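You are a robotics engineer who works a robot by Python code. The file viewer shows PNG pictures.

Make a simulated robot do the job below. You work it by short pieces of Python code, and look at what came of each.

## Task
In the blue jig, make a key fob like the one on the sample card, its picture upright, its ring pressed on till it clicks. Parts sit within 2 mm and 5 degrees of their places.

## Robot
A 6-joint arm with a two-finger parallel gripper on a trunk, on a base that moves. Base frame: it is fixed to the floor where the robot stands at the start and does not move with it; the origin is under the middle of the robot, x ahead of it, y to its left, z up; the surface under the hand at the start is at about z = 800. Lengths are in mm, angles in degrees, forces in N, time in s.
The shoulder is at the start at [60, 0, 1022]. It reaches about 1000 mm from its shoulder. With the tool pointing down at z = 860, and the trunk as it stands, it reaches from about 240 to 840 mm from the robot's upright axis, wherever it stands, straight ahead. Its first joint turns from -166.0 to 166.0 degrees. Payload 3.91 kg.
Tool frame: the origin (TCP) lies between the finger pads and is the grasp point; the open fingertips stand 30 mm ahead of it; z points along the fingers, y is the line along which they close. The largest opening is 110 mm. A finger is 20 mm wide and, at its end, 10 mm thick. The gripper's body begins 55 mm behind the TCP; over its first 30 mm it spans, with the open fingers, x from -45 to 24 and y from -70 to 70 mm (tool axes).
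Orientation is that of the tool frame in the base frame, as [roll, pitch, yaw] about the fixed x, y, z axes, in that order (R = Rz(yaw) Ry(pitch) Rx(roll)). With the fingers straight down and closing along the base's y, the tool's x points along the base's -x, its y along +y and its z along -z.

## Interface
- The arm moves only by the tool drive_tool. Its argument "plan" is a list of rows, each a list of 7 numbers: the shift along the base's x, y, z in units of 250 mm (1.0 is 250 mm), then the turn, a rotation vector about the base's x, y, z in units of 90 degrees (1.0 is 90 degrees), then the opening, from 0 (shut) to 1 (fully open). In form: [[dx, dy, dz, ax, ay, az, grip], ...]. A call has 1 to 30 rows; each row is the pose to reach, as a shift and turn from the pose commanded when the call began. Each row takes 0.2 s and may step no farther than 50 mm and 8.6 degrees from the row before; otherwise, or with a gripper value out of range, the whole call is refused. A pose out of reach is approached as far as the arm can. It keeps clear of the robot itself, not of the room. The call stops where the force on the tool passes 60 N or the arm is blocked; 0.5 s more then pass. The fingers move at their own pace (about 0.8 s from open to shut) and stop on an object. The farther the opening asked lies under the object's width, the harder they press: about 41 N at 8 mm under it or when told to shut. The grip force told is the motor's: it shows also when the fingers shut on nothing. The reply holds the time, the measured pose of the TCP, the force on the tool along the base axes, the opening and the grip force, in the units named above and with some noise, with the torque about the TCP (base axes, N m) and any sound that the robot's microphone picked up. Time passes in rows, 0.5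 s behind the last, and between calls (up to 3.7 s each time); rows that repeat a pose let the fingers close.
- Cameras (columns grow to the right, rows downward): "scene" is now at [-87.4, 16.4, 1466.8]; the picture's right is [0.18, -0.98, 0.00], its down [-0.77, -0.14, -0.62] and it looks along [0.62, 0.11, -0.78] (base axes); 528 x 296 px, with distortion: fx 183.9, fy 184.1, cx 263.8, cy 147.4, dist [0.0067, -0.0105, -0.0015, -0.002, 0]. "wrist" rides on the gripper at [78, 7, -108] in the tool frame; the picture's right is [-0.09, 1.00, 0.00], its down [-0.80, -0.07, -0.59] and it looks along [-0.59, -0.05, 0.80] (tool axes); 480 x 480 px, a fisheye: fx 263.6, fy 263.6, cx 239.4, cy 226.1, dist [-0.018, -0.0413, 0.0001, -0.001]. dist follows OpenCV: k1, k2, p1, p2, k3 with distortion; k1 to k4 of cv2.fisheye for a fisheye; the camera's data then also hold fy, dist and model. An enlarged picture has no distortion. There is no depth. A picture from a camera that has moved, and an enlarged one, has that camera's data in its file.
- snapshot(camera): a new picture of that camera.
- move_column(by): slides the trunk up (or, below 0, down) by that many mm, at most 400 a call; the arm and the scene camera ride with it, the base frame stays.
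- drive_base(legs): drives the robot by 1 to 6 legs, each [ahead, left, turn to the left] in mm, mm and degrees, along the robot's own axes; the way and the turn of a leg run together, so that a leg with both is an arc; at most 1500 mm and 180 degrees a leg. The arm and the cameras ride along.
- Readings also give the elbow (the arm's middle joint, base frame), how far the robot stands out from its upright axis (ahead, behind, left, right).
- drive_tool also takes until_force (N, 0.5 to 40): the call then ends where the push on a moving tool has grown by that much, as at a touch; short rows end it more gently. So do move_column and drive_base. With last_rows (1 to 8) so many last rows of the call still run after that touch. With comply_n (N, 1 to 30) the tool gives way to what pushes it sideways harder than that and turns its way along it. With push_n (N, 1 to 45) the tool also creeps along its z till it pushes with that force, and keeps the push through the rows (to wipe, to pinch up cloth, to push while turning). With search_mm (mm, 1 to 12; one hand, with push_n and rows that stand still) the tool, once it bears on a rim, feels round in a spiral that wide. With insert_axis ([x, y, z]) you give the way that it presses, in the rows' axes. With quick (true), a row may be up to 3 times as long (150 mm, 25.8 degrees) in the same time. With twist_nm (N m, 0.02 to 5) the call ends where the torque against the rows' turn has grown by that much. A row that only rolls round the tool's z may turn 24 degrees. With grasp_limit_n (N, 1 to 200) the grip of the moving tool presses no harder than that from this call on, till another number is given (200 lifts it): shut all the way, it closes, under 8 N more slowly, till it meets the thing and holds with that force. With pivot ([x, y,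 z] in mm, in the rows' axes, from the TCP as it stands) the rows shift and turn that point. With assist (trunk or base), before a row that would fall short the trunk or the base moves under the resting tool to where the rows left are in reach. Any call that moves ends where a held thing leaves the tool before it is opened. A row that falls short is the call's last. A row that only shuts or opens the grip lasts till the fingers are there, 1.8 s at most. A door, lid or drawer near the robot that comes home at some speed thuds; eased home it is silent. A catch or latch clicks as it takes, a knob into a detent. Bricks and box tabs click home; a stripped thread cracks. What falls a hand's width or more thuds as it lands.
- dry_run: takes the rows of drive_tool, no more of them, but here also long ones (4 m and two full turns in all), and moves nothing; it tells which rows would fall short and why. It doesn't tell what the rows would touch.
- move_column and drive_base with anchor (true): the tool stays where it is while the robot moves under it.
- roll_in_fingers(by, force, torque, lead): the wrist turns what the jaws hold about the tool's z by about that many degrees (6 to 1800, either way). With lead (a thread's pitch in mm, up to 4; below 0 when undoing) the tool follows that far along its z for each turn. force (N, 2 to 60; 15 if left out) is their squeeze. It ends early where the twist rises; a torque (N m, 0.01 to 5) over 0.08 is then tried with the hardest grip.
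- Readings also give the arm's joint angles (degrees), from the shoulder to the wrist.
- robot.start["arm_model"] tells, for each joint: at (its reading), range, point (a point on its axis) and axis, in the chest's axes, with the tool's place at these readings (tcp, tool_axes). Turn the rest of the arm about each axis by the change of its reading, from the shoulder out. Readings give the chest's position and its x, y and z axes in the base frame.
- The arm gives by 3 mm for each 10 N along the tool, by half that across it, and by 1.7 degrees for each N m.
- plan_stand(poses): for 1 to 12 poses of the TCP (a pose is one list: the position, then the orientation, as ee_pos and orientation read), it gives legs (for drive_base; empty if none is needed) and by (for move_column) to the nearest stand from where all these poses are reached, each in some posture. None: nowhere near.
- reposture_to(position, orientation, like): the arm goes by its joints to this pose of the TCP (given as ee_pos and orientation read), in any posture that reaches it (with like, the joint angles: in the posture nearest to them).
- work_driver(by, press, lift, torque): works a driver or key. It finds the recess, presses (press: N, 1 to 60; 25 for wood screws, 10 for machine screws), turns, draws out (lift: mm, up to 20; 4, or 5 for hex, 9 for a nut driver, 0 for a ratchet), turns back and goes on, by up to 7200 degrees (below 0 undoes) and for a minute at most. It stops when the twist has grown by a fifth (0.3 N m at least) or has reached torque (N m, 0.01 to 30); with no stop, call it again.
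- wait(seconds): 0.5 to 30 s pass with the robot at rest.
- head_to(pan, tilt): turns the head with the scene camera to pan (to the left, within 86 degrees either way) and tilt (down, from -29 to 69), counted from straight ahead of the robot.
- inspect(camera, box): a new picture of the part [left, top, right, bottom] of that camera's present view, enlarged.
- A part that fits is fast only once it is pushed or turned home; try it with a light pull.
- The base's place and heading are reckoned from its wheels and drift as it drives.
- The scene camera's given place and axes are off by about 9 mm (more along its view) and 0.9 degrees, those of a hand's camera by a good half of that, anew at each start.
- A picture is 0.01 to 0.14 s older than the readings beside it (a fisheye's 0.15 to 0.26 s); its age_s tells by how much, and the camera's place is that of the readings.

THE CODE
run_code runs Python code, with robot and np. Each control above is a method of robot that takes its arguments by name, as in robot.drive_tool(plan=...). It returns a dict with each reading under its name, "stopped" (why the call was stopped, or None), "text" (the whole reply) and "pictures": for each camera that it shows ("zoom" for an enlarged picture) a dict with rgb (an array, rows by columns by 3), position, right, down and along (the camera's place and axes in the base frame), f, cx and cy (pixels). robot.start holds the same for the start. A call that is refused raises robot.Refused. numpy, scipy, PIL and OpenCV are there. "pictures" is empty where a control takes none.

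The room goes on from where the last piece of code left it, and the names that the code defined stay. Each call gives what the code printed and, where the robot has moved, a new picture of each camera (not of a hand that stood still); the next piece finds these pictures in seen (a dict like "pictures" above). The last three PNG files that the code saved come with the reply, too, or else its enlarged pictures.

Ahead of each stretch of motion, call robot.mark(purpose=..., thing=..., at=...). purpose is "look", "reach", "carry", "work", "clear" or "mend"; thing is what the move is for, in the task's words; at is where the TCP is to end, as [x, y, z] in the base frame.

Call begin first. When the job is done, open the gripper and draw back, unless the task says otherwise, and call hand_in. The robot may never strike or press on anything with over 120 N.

Request:
begin()

```text
The code runs in /workdir/runs/start0.
time_s: 0.0
ee_pos: [288.1, 387.2, 1056.8]
orientation: [-179.9, 0.0, 180.0]
ft_force: [0.7, -0.2, 1.0]
wrist_torque: [0.0, -0.01, 0.02]
width: 109.9
gripper_force: 0.1
joint angles: [-67.7, 23.3, 0.0, 87.4, 0.0, 69.3, 67.7]
elbow: [106.8, 114.1, 1437.9]
trunk travel left (down, up): [-437.0, 103.0]
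robot x, y, heading: [2.8, 3.8, -0.1]
stands out: [335.0, 280.0, 462.0, 280.0]
chest position: [0.1, 1.8, 1020.7]
chest axes: [[1.0, 0.0, -0.0001], [0.0, 1.0, -0.0012], [0.0001, 0.0012, 1.0]]
head pan, tilt: [10.1, 51.3]
at 0 s; pictures: scene, wrist
```

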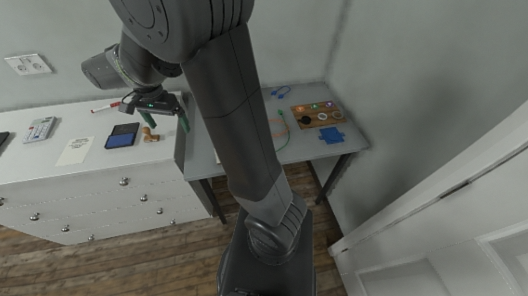

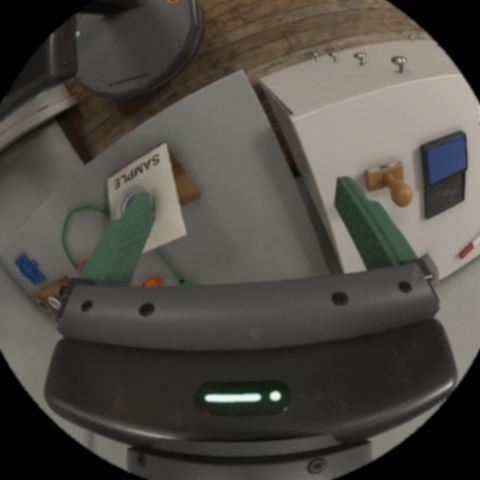

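```python
import json
from PIL import Image
print({k:v for k,v in robot.start.items() if k not in ('pictures','text')})
for k,p in robot.start['pictures'].items():
    print(k,{a:b for a,b in p.items() if a!='rgb'})
r=robot.inspect(camera='scene',box=[280,85,370,155])
z=r['pictures']['zoom'];print({a:b for a,b in z.items() if a!='rgb'},z['rgb'].shape)
z0=z
r=robot.inspect(camera='wrist',box=[90,130,210,250])
z1=r['pictures']['zoom'];print({a:b for a,b in z1.items() if a!='rgb'},z1['rgb'].shape)
```

```text
{'stopped': None, 'time_s': 0.0, 'ee_pos': [288.1, 387.2, 1056.8], 'orientation': [-179.9, 0.0, 180.0], 'ft_force': [0.7, -0.2, 1.0], 'wrist_torque': [0.0, -0.01, 0.02], 'width': 109.9, 'gripper_force': 0.1, 'joint angles': [-67.7, 23.3, 0.0, 87.4, 0.0, 69.3, 67.7], 'elbow': [106.8, 114.1, 1437.9], 'trunk travel left (down, up)': [-437.0, 103.0], 'robot x, y, heading': [2.8, 3.8, -0.1], 'stands out': [335.0, 280.0, 462.0, 280.0], 'chest position': [0.1, 1.8, 1020.7], 'chest axes': [[1.0, 0.0, -0.0001], [0.0, 1.0, -0.0012], [0.0001, 0.0012, 1.0]], 'head pan, tilt': [10.1, 51.3], 'arm_model': {'at': [-67.7, 23.26, 0.0, 87.42, 0.0, 69.31, 67.7], 'range': [[-164.0, 164.0], [-84.0, 118.0], [0.0, 0.0], [2.0, 152.0], [-164.0, 164.0], [-115.0, 115.0], [-172.0, 172.0]], 'point': [[59.9, -1.0, -179.9], [59.9, -1.3, 0.1], [79.2, 45.7, 118.7], [106.9, 112.8, 415.1], [141.1, 196.3, 327.7], [288.2, 383.6, 241.5], [288.2, 383.7, 171.5]], 'axis': [[0.0001, 0.0012, -1.0], [-0.9252, 0.3794, 0.0004], [0.0, 0.0, 0.0], [-0.9252, 0.3794, 0.0004], [0.355, 0.866, -0.3521], [-0.9252, 0.3795, 0.0004], [0.0001, 0.0014, -1.0]], 'slides': [False, False, False, False, False, False, False], 'tcp': [288.2, 383.9, 36.5], 'tool_axes': [[-1.0, -0.0001, -0.0001], [-0.0001, 1.0, 0.0014], [0.0001, 0.0014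, -1.0]]}}
scene {'position': array([ -87.4,   16.4, 1466.8]), 'right': array([ 0.1752, -0.9845,  0.0012]), 'down': array([-0.7686, -0.1375, -0.6248]), 'along': array([ 0.6153,  0.1085, -0.7808]), 'f': 183.9, 'cx': 263.8, 'cy': 147.4, 'fy': 184.1, 'dist': array([ 0.0067, -0.0105, -0.0015, -0.002 ,  0.    ]), 'model': 'radial', 'age_s': 0.045}
wrist {'position': array([ 211.3,  394. , 1165.1]), 'right': array([ 8.750e-02,  9.961e-01, -3.000e-04]), 'down': array([ 0.8009, -0.0702,  0.5946]), 'along': array([ 0.5923, -0.0524, -0.804 ]), 'f': 263.6, 'cx': 239.4, 'cy': 226.1, 'fy': 263.6, 'dist': array([-0.018 , -0.0413,  0.0001, -0.001 ]), 'model': 'fisheye', 'age_s': 0.185}
{'position': array([ -87.4,   16.4, 1466.8]), 'right': array([ 0.1752, -0.9845,  0.0012]), 'down': array([-0.7686, -0.1375, -0.6248]), 'along': array([ 0.6153,  0.1085, -0.7808]), 'f': 779.0, 'cx': 4.2, 'cy': 263.5, 'age_s': 0.045} (296, 528, 3)
{'position': array([ 211.3,  394. , 1165.1]), 'right': array([ 8.750e-02,  9.961e-01, -3.000e-04]), 'down': array([ 0.8009, -0.0702,  0.5946]), 'along': array([ 0.5923, -0.0524, -0.804 ]), 'f': 833.0, 'cx': 573.5, 'cy': 381.2, 'age_s': 0.185} (480, 480, 3)
at 0 s; pictures: 002_zoom.png, 003_zoom.png
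```

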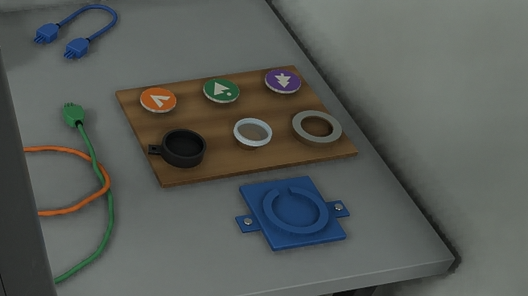

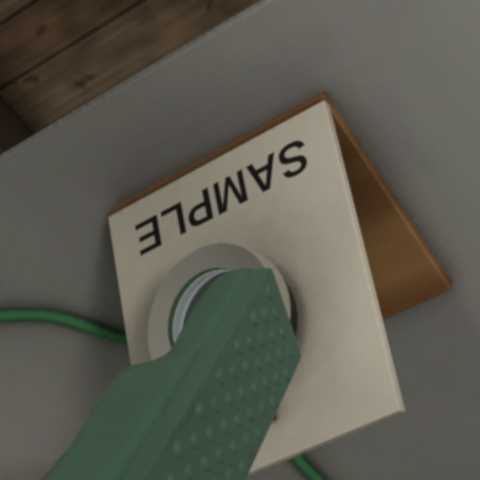

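```python
def zoom(cam,box,name=None,scale=2):
    r=robot.inspect(camera=cam,box=box)
    z=r['pictures']['zoom']
    if name:
        im=Image.fromarray(z['rgb']); im=im.resize((im.width*scale,im.height*scale),Image.LANCZOS); im.save(name)
    return z
za=zoom('scene',[290,97,350,131],'a.png')
zb=zoom('scene',[310,120,356,146],'b.png')
zc=zoom('scene',[170,60,380,178],'c.png')
for z in (za,zb,zc): print({a:b for a,b in z.items() if a!='rgb'})
```

```text
{'position': array([ -87.4,   16.4, 1466.8]), 'right': array([ 0.1752, -0.9845,  0.0012]), 'down': array([-0.7686, -0.1375, -0.6248]), 'along': array([ 0.6153,  0.1085, -0.7808]), 'f': 1602.4, 'cx': -226.4, 'cy': 438.2, 'age_s': 0.045}
{'position': array([ -87.4,   16.4, 1466.8]), 'right': array([ 0.1752, -0.9845,  0.0012]), 'down': array([-0.7686, -0.1375, -0.6248]), 'along': array([ 0.6153,  0.1085, -0.7808]), 'f': 2092.8, 'cx': -524.6, 'cy': 310.8, 'age_s': 0.045}
{'position': array([ -87.4,   16.4, 1466.8]), 'right': array([ 0.1752, -0.9845,  0.0012]), 'down': array([-0.7686, -0.1375, -0.6248]), 'along': array([ 0.6153,  0.1085, -0.7808]), 'f': 462.0, 'cx': 234.8, 'cy': 218.8, 'age_s': 0.045}
at 0 s; pictures: a.png, b.png, c.png
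```

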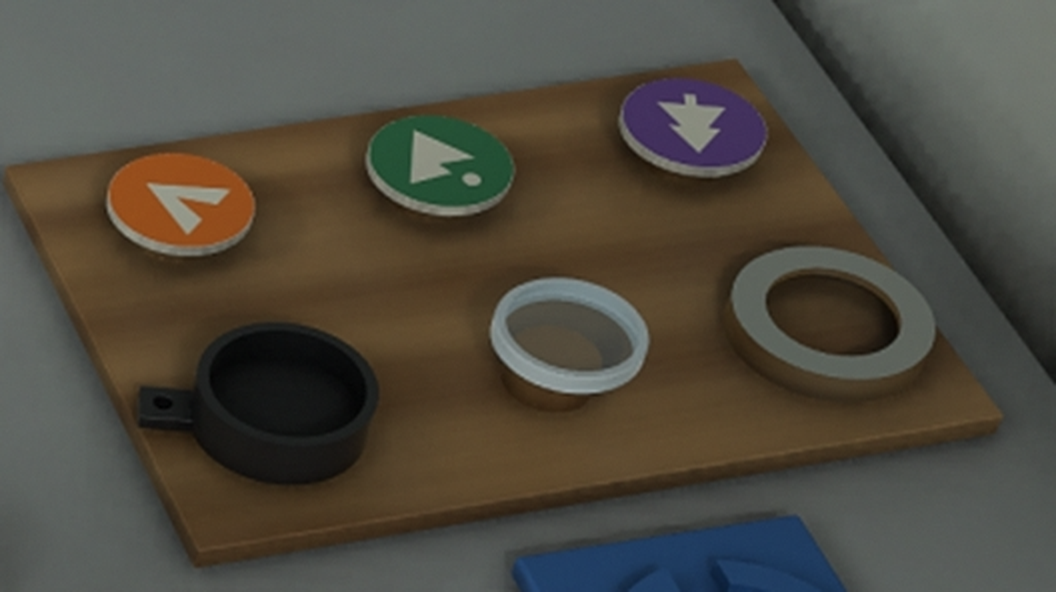

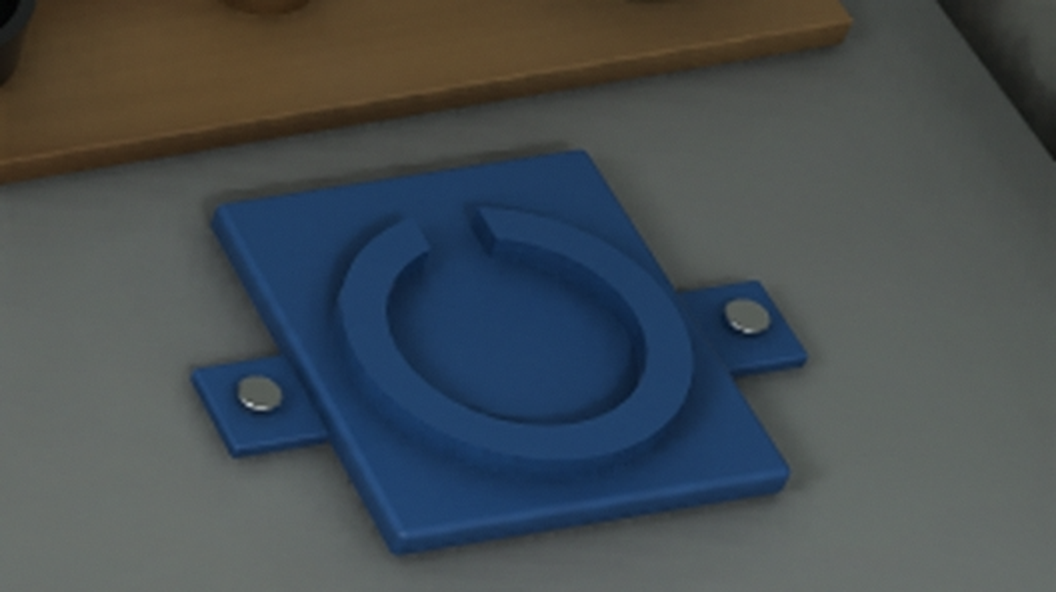

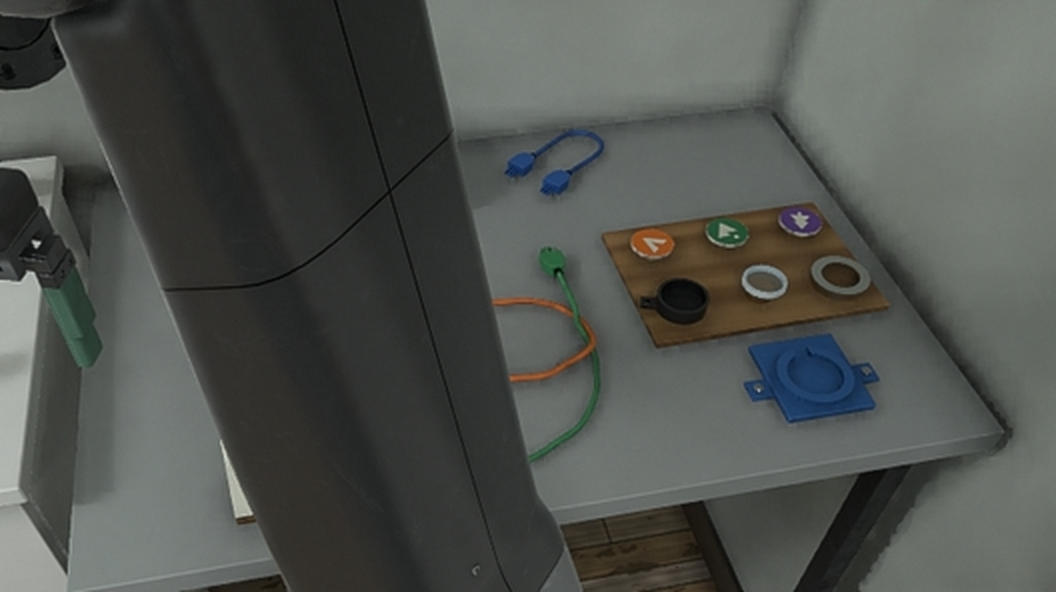

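```python
import cv2
from scipy.spatial.transform import Rotation as Rot
def ray(p,u,v):
    if 'model' in p and p.get('dist') is not None:
        K=np.array([[p['f'],0,p['cx']],[0,p.get('fy',p['f']),p['cy']],[0,0,1.]])
        pt=np.array([[[u,v]]],float)
        if p['model']=='fisheye': x,y=cv2.fisheye.undistortPoints(pt,K,np.array(p['dist'],float))[0,0]
        else: x,y=cv2.undistortPoints(pt,K,np.array(p['dist'],float))[0,0]
    else:
        x=(u-p['cx'])/p['f'];y=(v-p['cy'])/p['f']
    d=x*np.array(p['right'])+y*np.array(p['down'])+np.array(p['along'])
    return np.array(p['position'],float),d/np.linalg.norm(d)
def onz(p,u,v,z):
    o,d=ray(p,u,v);return o+d*(z-o[2])/d[2]
def tri(*rays):
    A=np.zeros((3,3));b=np.zeros(3)
    for o,d in rays:
        M=np.eye(3)-np.outer(d,d);A+=M;b+=M@o
    x=np.linalg.solve(A,b)
    return x,[float(np.linalg.norm(np.cross(x-o,d))) for o,d in rays]
S0=robot.start['pictures']['scene'];W0=robot.start['pictures']['wrist']
np.set_printoptions(precision=2,suppress=True)
print('table corner',tri(ray(S0,184,180),ray(W0,243,70)))
print('jig',tri(ray(zb,258,168),ray(W0,30,268)))
print('green plug',tri(ray(zc,276,130),ray(W0,185,284)))
for z in (800,):
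  for n,(u,v) in dict(shell=(287,383),lens=(570,328),ring=(832,312),orange=(181,200),green=(440,160),purple=(693,122)).items():
    print(n,onz(za,u/2,v/2,z+20))
  print('jig',onz(zb,258,168,z+10))
  for u,v in [(1008,432),(772,108),(68,590)]: print('table',onz(zc,u/2,v/2,z))
  print('card',onz(z1,325,95,z),onz(z1,110,213,z),onz(z1,450,287,z))
zd=zoom('wrist',[0,220,100,320],'a.png')
ze=zoom('wrist',[100,170,170,240],'b.png')
```

```text
table corner (array([222.02, 400.18, 791.02]), [4.56738630744875, 4.567386307448617])
jig (array([ 560.08, -204.62,  815.21]), [0.12485292090508103, 0.12485292090519749])
green plug (array([1048.01,   88.26,  464.23]), [30.029208416442362, 30.029208416442543])
shell [644.22 -75.84 820.  ]
lens [ 683.51 -158.55  820.  ]
ring [ 704.73 -236.39  820.  ]
orange [722.4  -40.61 820.  ]
green [ 756.35 -119.89  820.  ]
purple [ 789.78 -199.22  820.  ]
jig [ 565.43 -206.42  810.  ]
table [ 532.79 -382.42  800.  ]
table [1044.96 -180.52  800.  ]
table [223.53 403.73 800.  ]
card [316.69 276.15 800.  ] [362.22 159.87 800.  ] [416.13 313.48 800.  ]
at 0 s; pictures: a.png, b.png
```

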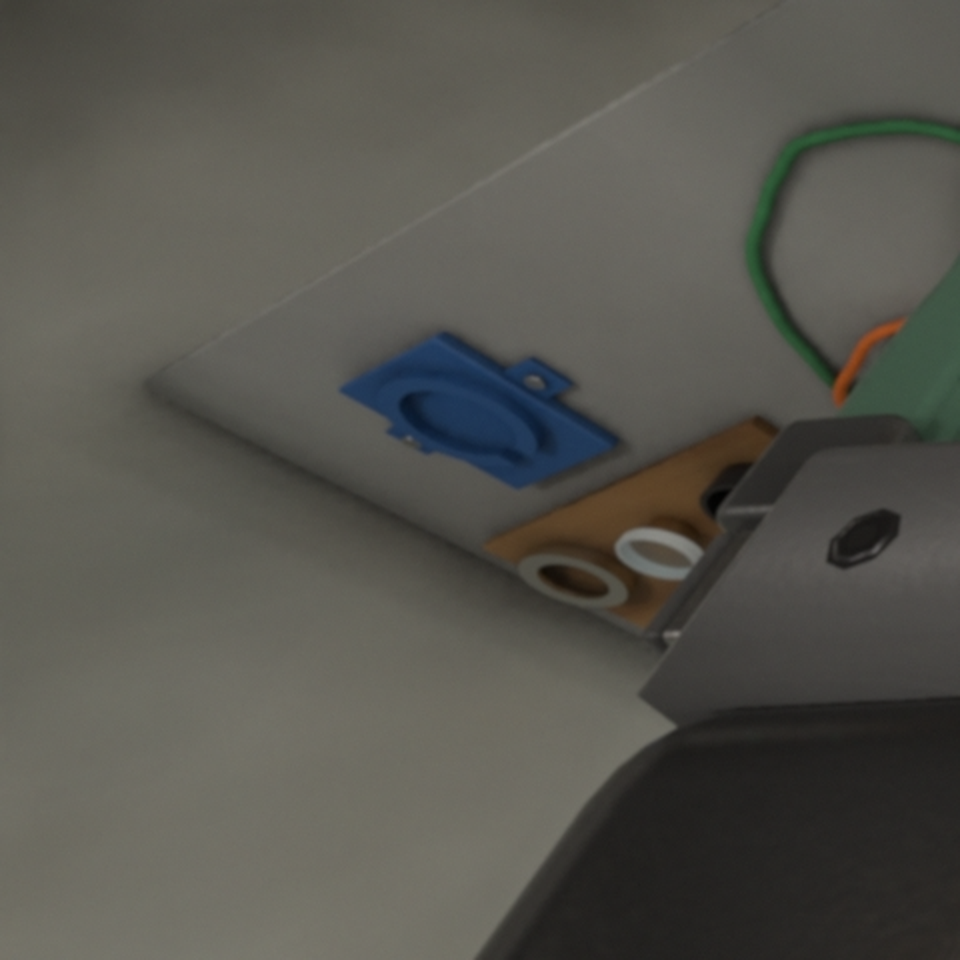

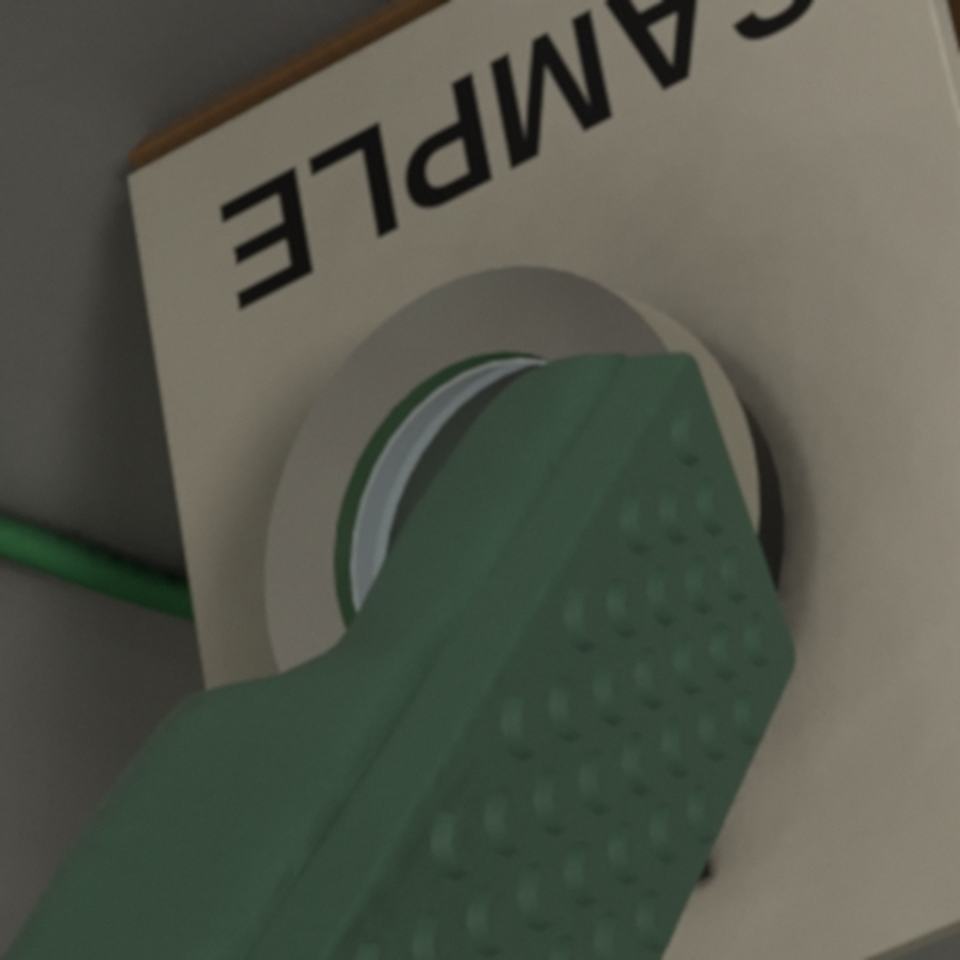

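```python
zg=zoom('scene',[70,30,230,140],'a.png')
zf1=zoom('wrist',[60,170,200,310],'b.png')
zf2=zoom('wrist',[310,160,450,300],'c.png')
# keep sharp pictures of the parts for later
zs_shell=zoom('scene',[290,108,334,133]);zs_pics=zoom('scene',[292,95,338,120]);zs_ring=zoom('scene',[312,104,356,129])
print(onz(za,140/2,405/2,812),onz(za,165/2,404/2,812),onz(za,287/2,383/2,825))
print('pic base',onz(za,415/2,130/2,822),onz(za,411/2,183/2,822),'peak',onz(za,474/2,157/2,822))
for u,v in [(213,208),(585,150),(790,470),(393,540)]: print(onz(zb,u/2,v/2,808))
for u,v in [(408,216),(430,250),(477,205),(497,238)]: print(onz(zb,u/2,v/2,815))
```

```text
[635.94 -34.35 812.  ] [637.68 -41.63 812.  ] [638.57 -75.13 825.  ]
pic base [ 767.39 -111.61  822.  ] [ 740.79 -110.61  822.  ] peak [ 757.12 -129.99  822.  ]
[ 594.67 -143.83  808.  ]
[ 627.42 -225.23  808.  ]
[ 538.78 -261.09  808.  ]
[ 504.89 -179.16  808.  ]
[ 592.41 -183.64  815.  ]
[ 582.87 -187.9   815.  ]
[ 598.44 -198.51  815.  ]
[ 589.07 -202.26  815.  ]
at 0 s; pictures: a.png, b.png, c.png
```

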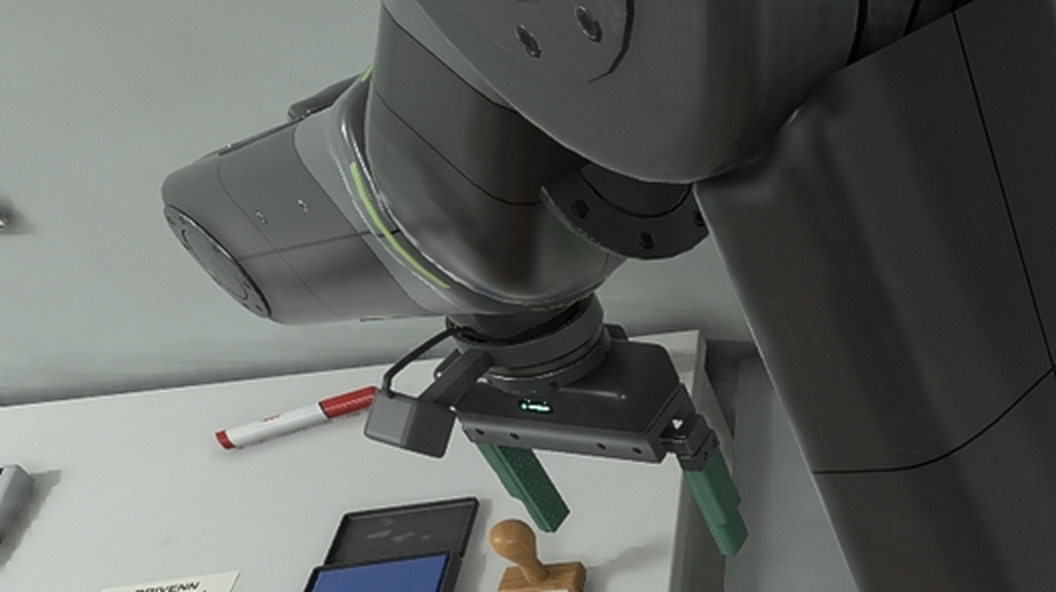

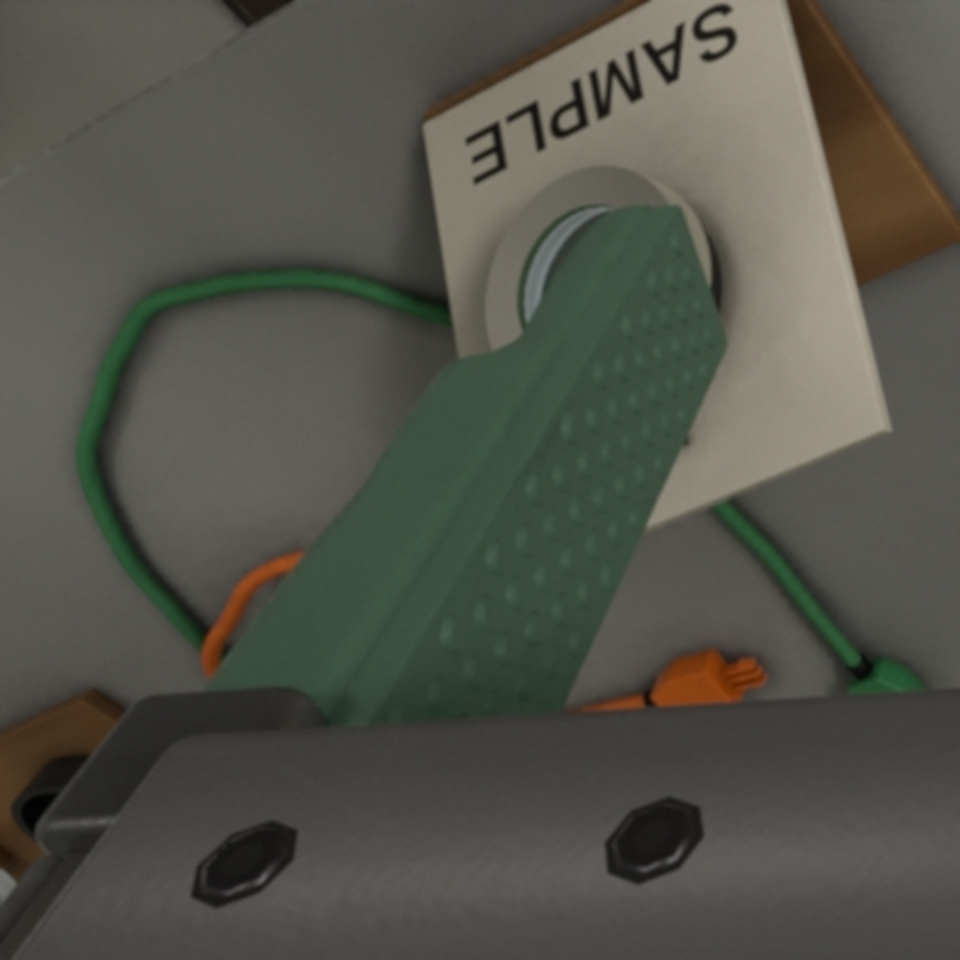

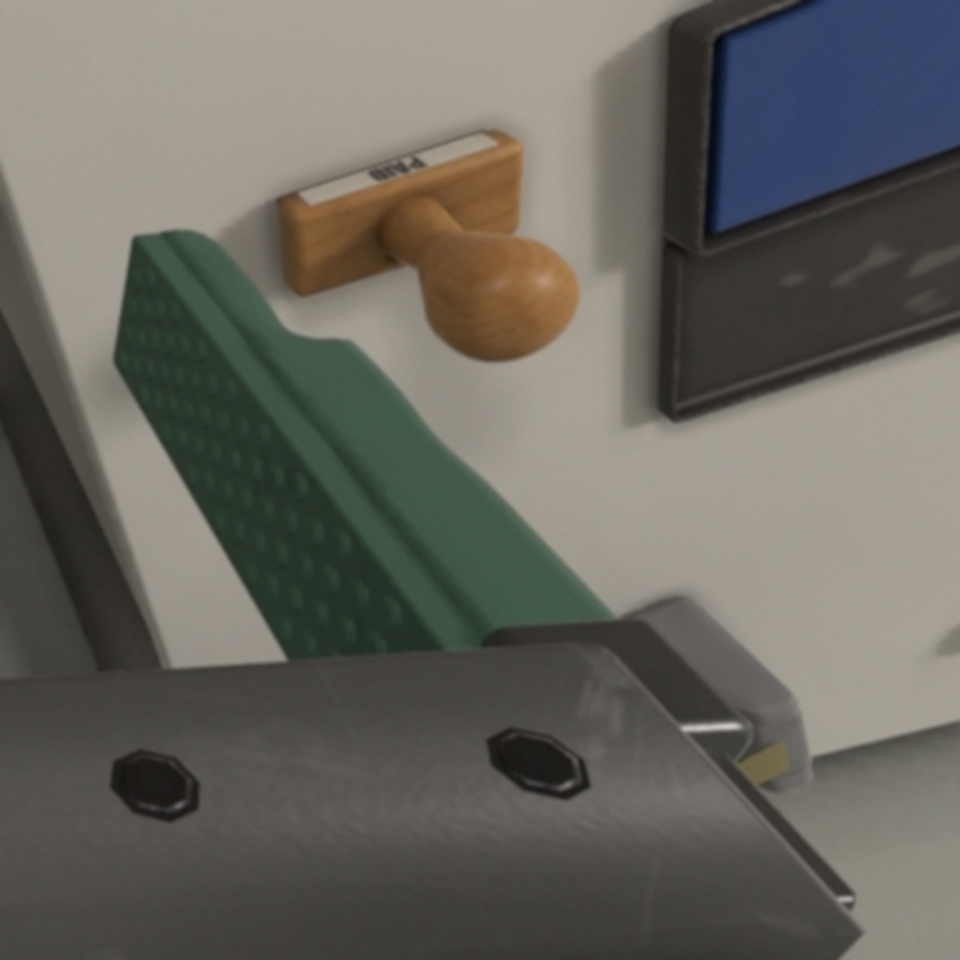

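```python
def Rof(o): return Rot.from_euler('xyz',o,degrees=True)
def Rh(h): return Rot.from_euler('xyz',[180,0,h],degrees=True)
class St: pass
st=St(); st.p=np.array(robot.start['ee_pos'],float); st.R=Rof(robot.start['orientation']); st.g=1.0; st.r=robot.start
def show(r):
    print({k:r.get(k) for k in ('stopped','time_s','ee_pos','orientation','ft_force','wrist_torque','width','gripper_force','joint angles','chest position')})
def rows_to(p,h,g=None,speed=40,rspeed=7.0,nmin=3):
    p=np.array(p,float);dp=p-st.p;rv=(Rh(h)*st.R.inv()).as_rotvec(degrees=True)
    g=st.g if g is None else g
    n=int(max(nmin,np.ceil(np.linalg.norm(dp)*1.5/speed),np.ceil(np.linalg.norm(rv)*1.5/rspeed)))
    rows=[]
    for i in range(1,n+1):
        t=i/n;s=t*t*(3-2*t)
        rows.append([*(dp*s/250),*(rv*s/90),g])
    return [[float(x) for x in r] for r in rows]
def go(p,h,g=None,speed=40,rspeed=7.0,nmin=3,**kw):
    rows=rows_to(p,h,g,speed,rspeed,nmin)
    r=robot.drive_tool(plan=rows,**kw)
    st.p=np.array(p,float);st.R=Rh(h);st.g=rows[-1][6];st.r=r
    if r['stopped']:
        st.p=np.array(r['ee_pos'],float);st.R=Rof(r['orientation'])
    show(r);return r
print(robot.dry_run(plan=[rows_to([638,-75,850],100)[-1],rows_to([565,-206,850],21)[-1],rows_to([756,-120,850],15)[-1],rows_to([705,-236,850],111)[-1]])['text'])
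robot.mark(purpose='reach',thing='black shell of the key fob',at=[638,-75,845])
r=go([360,293,1030],160)
print(r['text'])
```

```text
every row is in reach
{'stopped': None, 'time_s': 2.0, 'ee_pos': [360.6, 290.5, 1030.5], 'orientation': [179.9, -0.2, 160.0], 'ft_force': [0.7, -0.1, 0.8], 'wrist_torque': [0.0, -0.01, 0.0], 'width': 109.9, 'gripper_force': 0.0, 'joint angles': [-53.0, 21.5, 0.0, 94.6, 0.1, 63.7, 73.0], 'chest position': [0.3, 1.4, 1020.7]}
time_s: 2.0
ee_pos: [360.6, 290.5, 1030.5]
orientation: [179.9, -0.2, 160.0]
ft_force: [0.7, -0.1, 0.8]
wrist_torque: [0.0, -0.01, 0.0]
width: 109.9
gripper_force: 0.0
joint angles: [-53.0, 21.5, 0.0, 94.6, 0.1, 63.7, 73.0]
elbow: [128.5, 86.6, 1440.3]
joints allow a turn about the tool's z of: [100.0, -240.0]
trunk travel left (down, up): [-437.0, 103.0]
robot x, y, heading: [2.8, 3.8, -0.1]
stands out: [411.0, 280.0, 386.0, 280.0]
chest position: [0.3, 1.4, 1020.7]
chest axes: [[1.0, 0.0, -0.0003], [0.0, 1.0, -0.0009], [0.0003, 0.0009, 1.0]]
head pan, tilt: [10.1, 51.3]
at 2 s; pictures: scene, wrist
```

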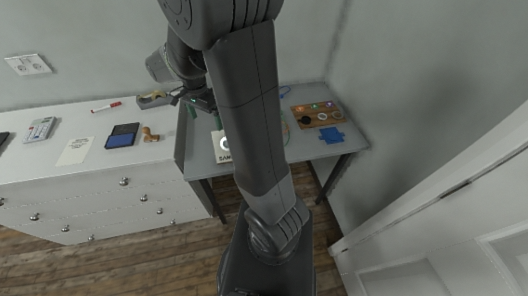

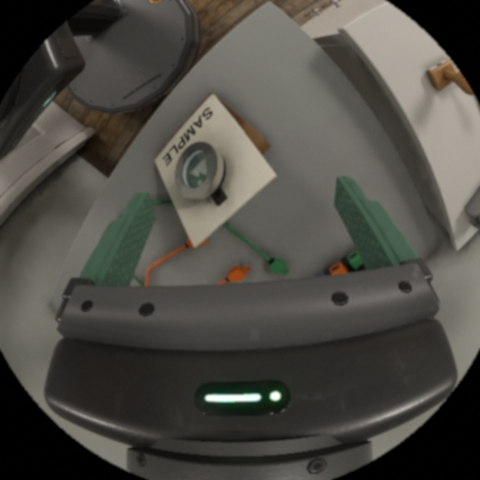

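```python
V={}
def wz(name,box,file=None,scale=2):
    r=robot.inspect(camera='wrist',box=box)
    z=dict(r['pictures']['zoom']);z['ee']=np.array(r.get('ee_pos',st.r['ee_pos']),float);z['ori']=r.get('orientation',st.r['orientation']);z['width']=r.get('width',st.r['width'])
    V[name]=z
    if file:
        im=Image.fromarray(z['rgb']); im.resize((im.width*scale,im.height*scale),Image.LANCZOS).save(file)
    return z,r
z,r=wz('sample1',[160,132,240,212],'a.png')
print(r.keys(), r['text'])
print({a:b for a,b in z.items() if a!='rgb'})
Image.open('a.png').rotate(145,Image.BICUBIC).save('a.png')
zoom('scene',[195,125,265,165],'b.png');
```

```text
dict_keys(['stopped', 'text', '5.44 times; it has an f, cx and cy of its own', 'pictures']) 5.44 times; it has an f, cx and cy of its own
{'position': array([ 289.7,  324.5, 1139.3]), 'right': array([0.42, 0.91, 0.  ]), 'down': array([ 0.73, -0.34,  0.59]), 'along': array([ 0.54, -0.25, -0.8 ]), 'f': 1434.2, 'cx': 472.7, 'cy': 556.7, 'age_s': 0.164, 'ee': array([ 360.6,  290.5, 1030.5]), 'ori': [179.9, -0.2, 160.0], 'width': 109.9}
at 2 s; pictures: a.png, b.png
```

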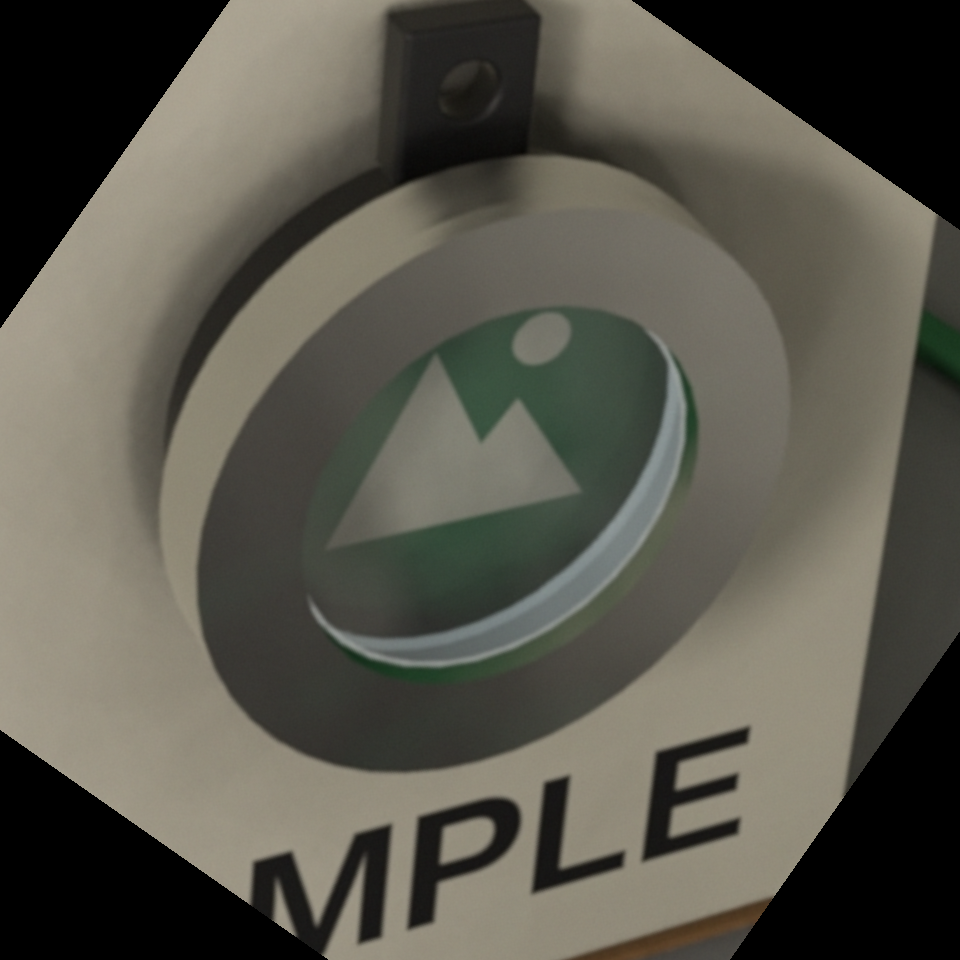

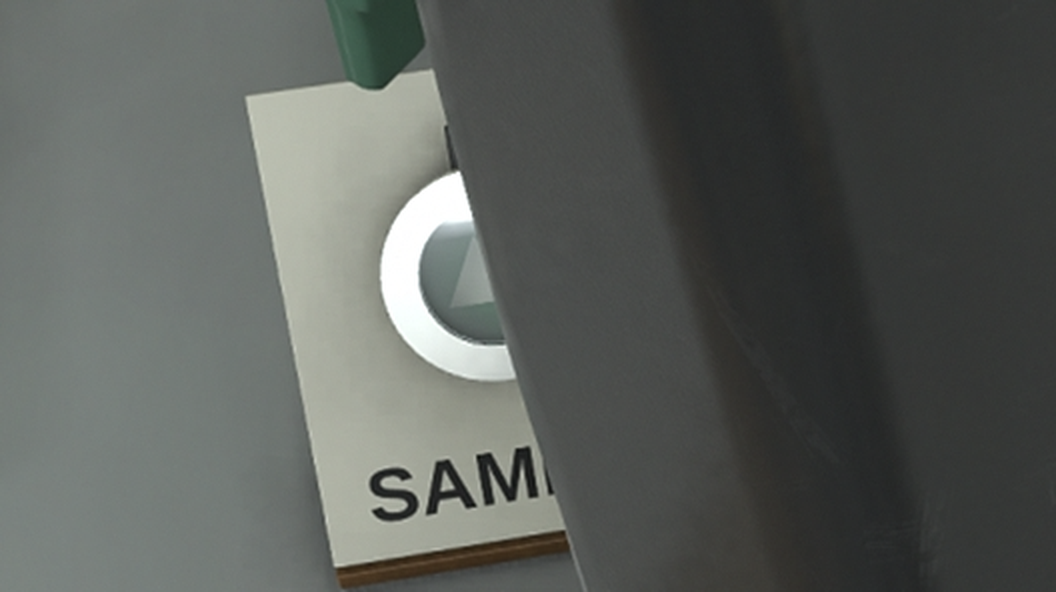

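```python
z,r=wz('sample1b',[145,90,300,245])
r=go([618,-50,960],106)
```

```text
{'stopped': None, 'time_s': 6.5, 'ee_pos': [620.3, -50.4, 960.6], 'orientation': [-179.9, -0.2, 106.3], 'ft_force': [-0.3, -0.3, -0.9], 'wrist_torque': [0.03, 0.0, -0.01], 'width': 109.9, 'gripper_force': 0.0, 'joint angles': [-1.3, 42.9, 0.0, 73.3, 0.2, 63.9, 75.0], 'chest position': [2.1, -0.8, 1021.6]}
at 7 s; pictures: scene, wrist, 020_zoom.png
```

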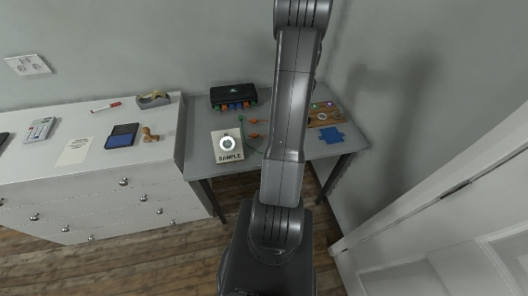

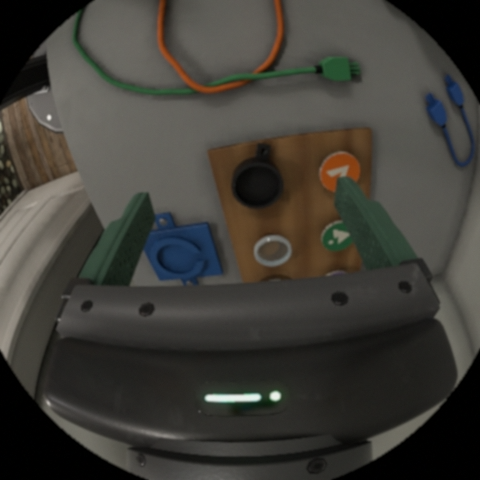

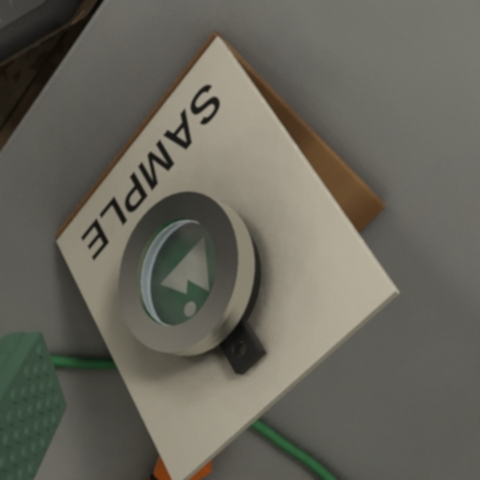

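```python
z,r=wz('shell2',[218,135,298,215],'a.png')
print({a:(b.tolist() if hasattr(b,'tolist') else b) for a,b in z.items() if a!='rgb'})
z,r=wz('jig2',[140,205,228,293],'b.png')
print({a:(b.tolist() if hasattr(b,'tolist') else b) for a,b in z.items() if a!='rgb'})
z,r=wz('lens2',[232,210,312,290],'c.png')
print({a:(b.tolist() if hasattr(b,'tolist') else b) for a,b in z.items() if a!='rgb'})
z,r=wz('pic2',[298,196,378,276],None)
z,r=wz('tray2',[200,115,385,300],None)
z,r=wz('fl2',[110,165,190,245],None)
z,r=wz('fr2',[305,145,385,225],None)
W2=seen['wrist']
```

```text
{'position': [605.4, 25.0, 1069.2], 'right': [0.9808, 0.1952, -0.0033], 'down': [0.1595, -0.7911, 0.5905], 'along': [0.1127, -0.5797, -0.807], 'f': 1473.1, 'cx': 127.8, 'cy': 541.9, 'age_s': 0.181, 'ee': [620.3, -50.4, 960.6], 'ori': [-179.9, -0.2, 106.3], 'width': 109.9}
{'position': [605.4, 25.0, 1069.2], 'right': [0.9808, 0.1952, -0.0033], 'down': [0.1595, -0.7911, 0.5905], 'along': [0.1127, -0.5797, -0.807], 'f': 1315.5, 'cx': 536.6, 'cy': 114.8, 'age_s': 0.181, 'ee': [620.3, -50.4, 960.6], 'ori': [-179.9, -0.2, 106.3], 'width': 109.9}
{'position': [605.4, 25.0, 1069.2], 'right': [0.9808, 0.1952, -0.0033], 'down': [0.1595, -0.7911, 0.5905], 'along': [0.1127, -0.5797, -0.807], 'f': 1509.3, 'cx': 43.0, 'cy': 95.3, 'age_s': 0.181, 'ee': [620.3, -50.4, 960.6], 'ori': [-179.9, -0.2, 106.3], 'width': 109.9}
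at 7 s; pictures: a.png, b.png, c.png
```

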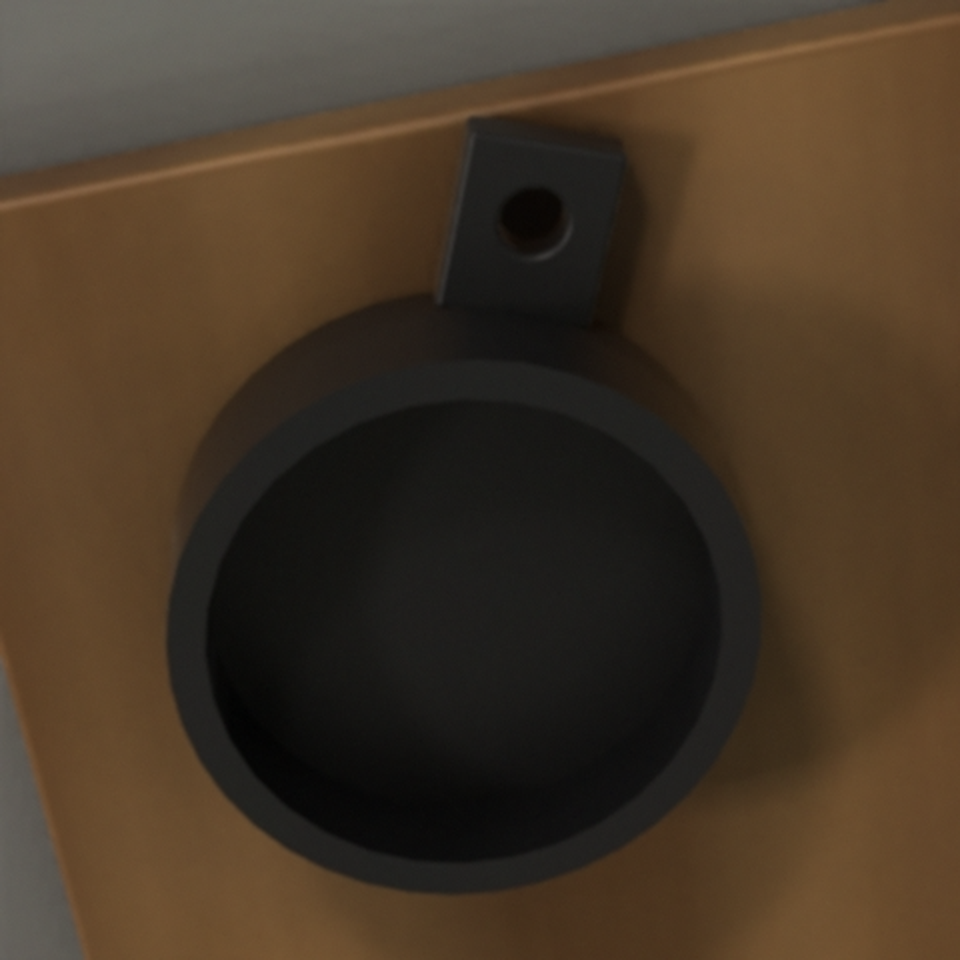

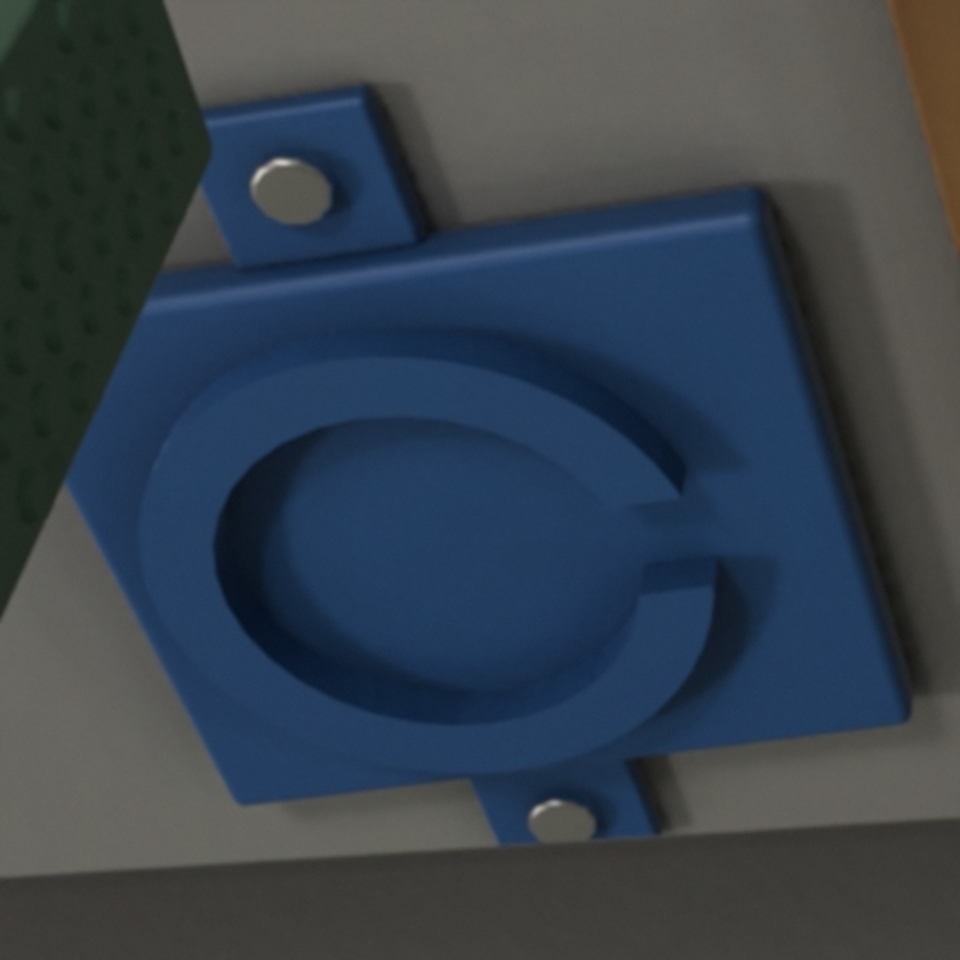

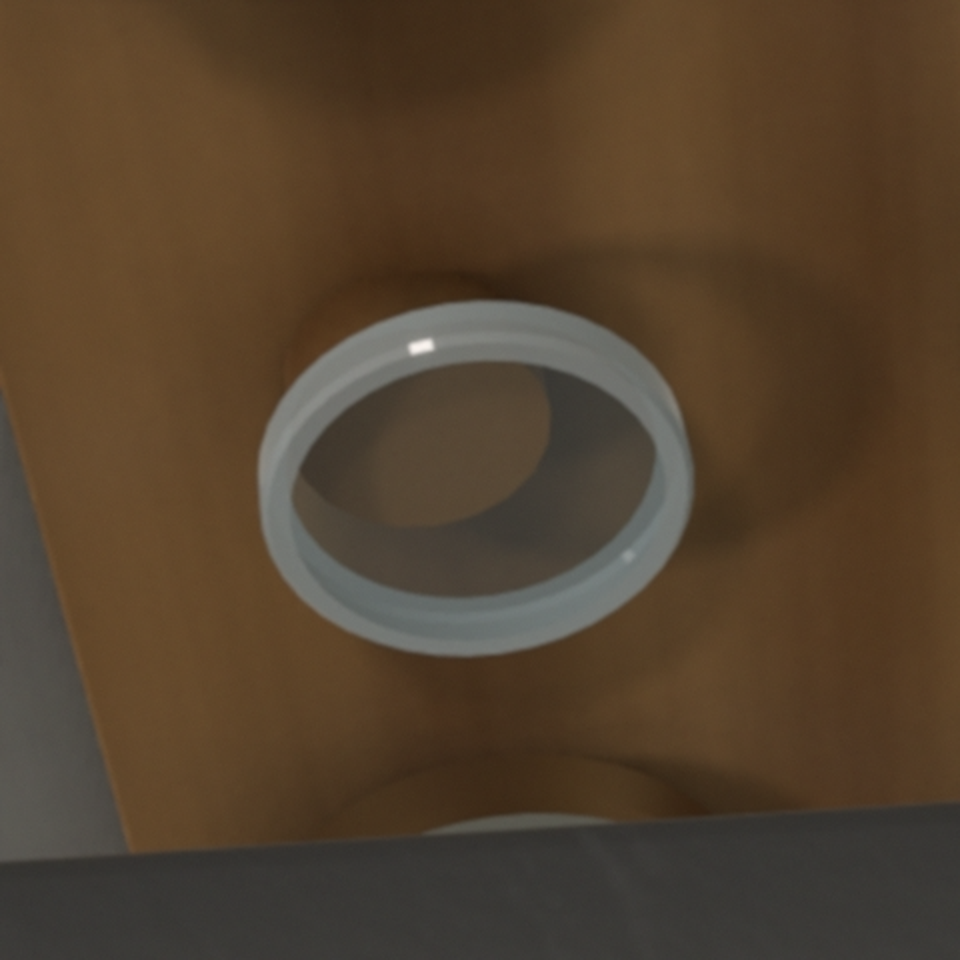

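```python
zsam=zoom('scene',[195,125,265,165],'a.png')
def sv(name,file,scale=2,gamma=1.0):
    a=V[name]['rgb']
    if gamma!=1: a=(255*(a/255.)**gamma).astype(np.uint8)
    im=Image.fromarray(a); im.resize((im.width*scale,im.height*scale),Image.LANCZOS).save(file)
sv('fl2','b.png');sv('fr2','c.png')
```

```text
at 7 s; pictures: a.png, b.png, c.png
```

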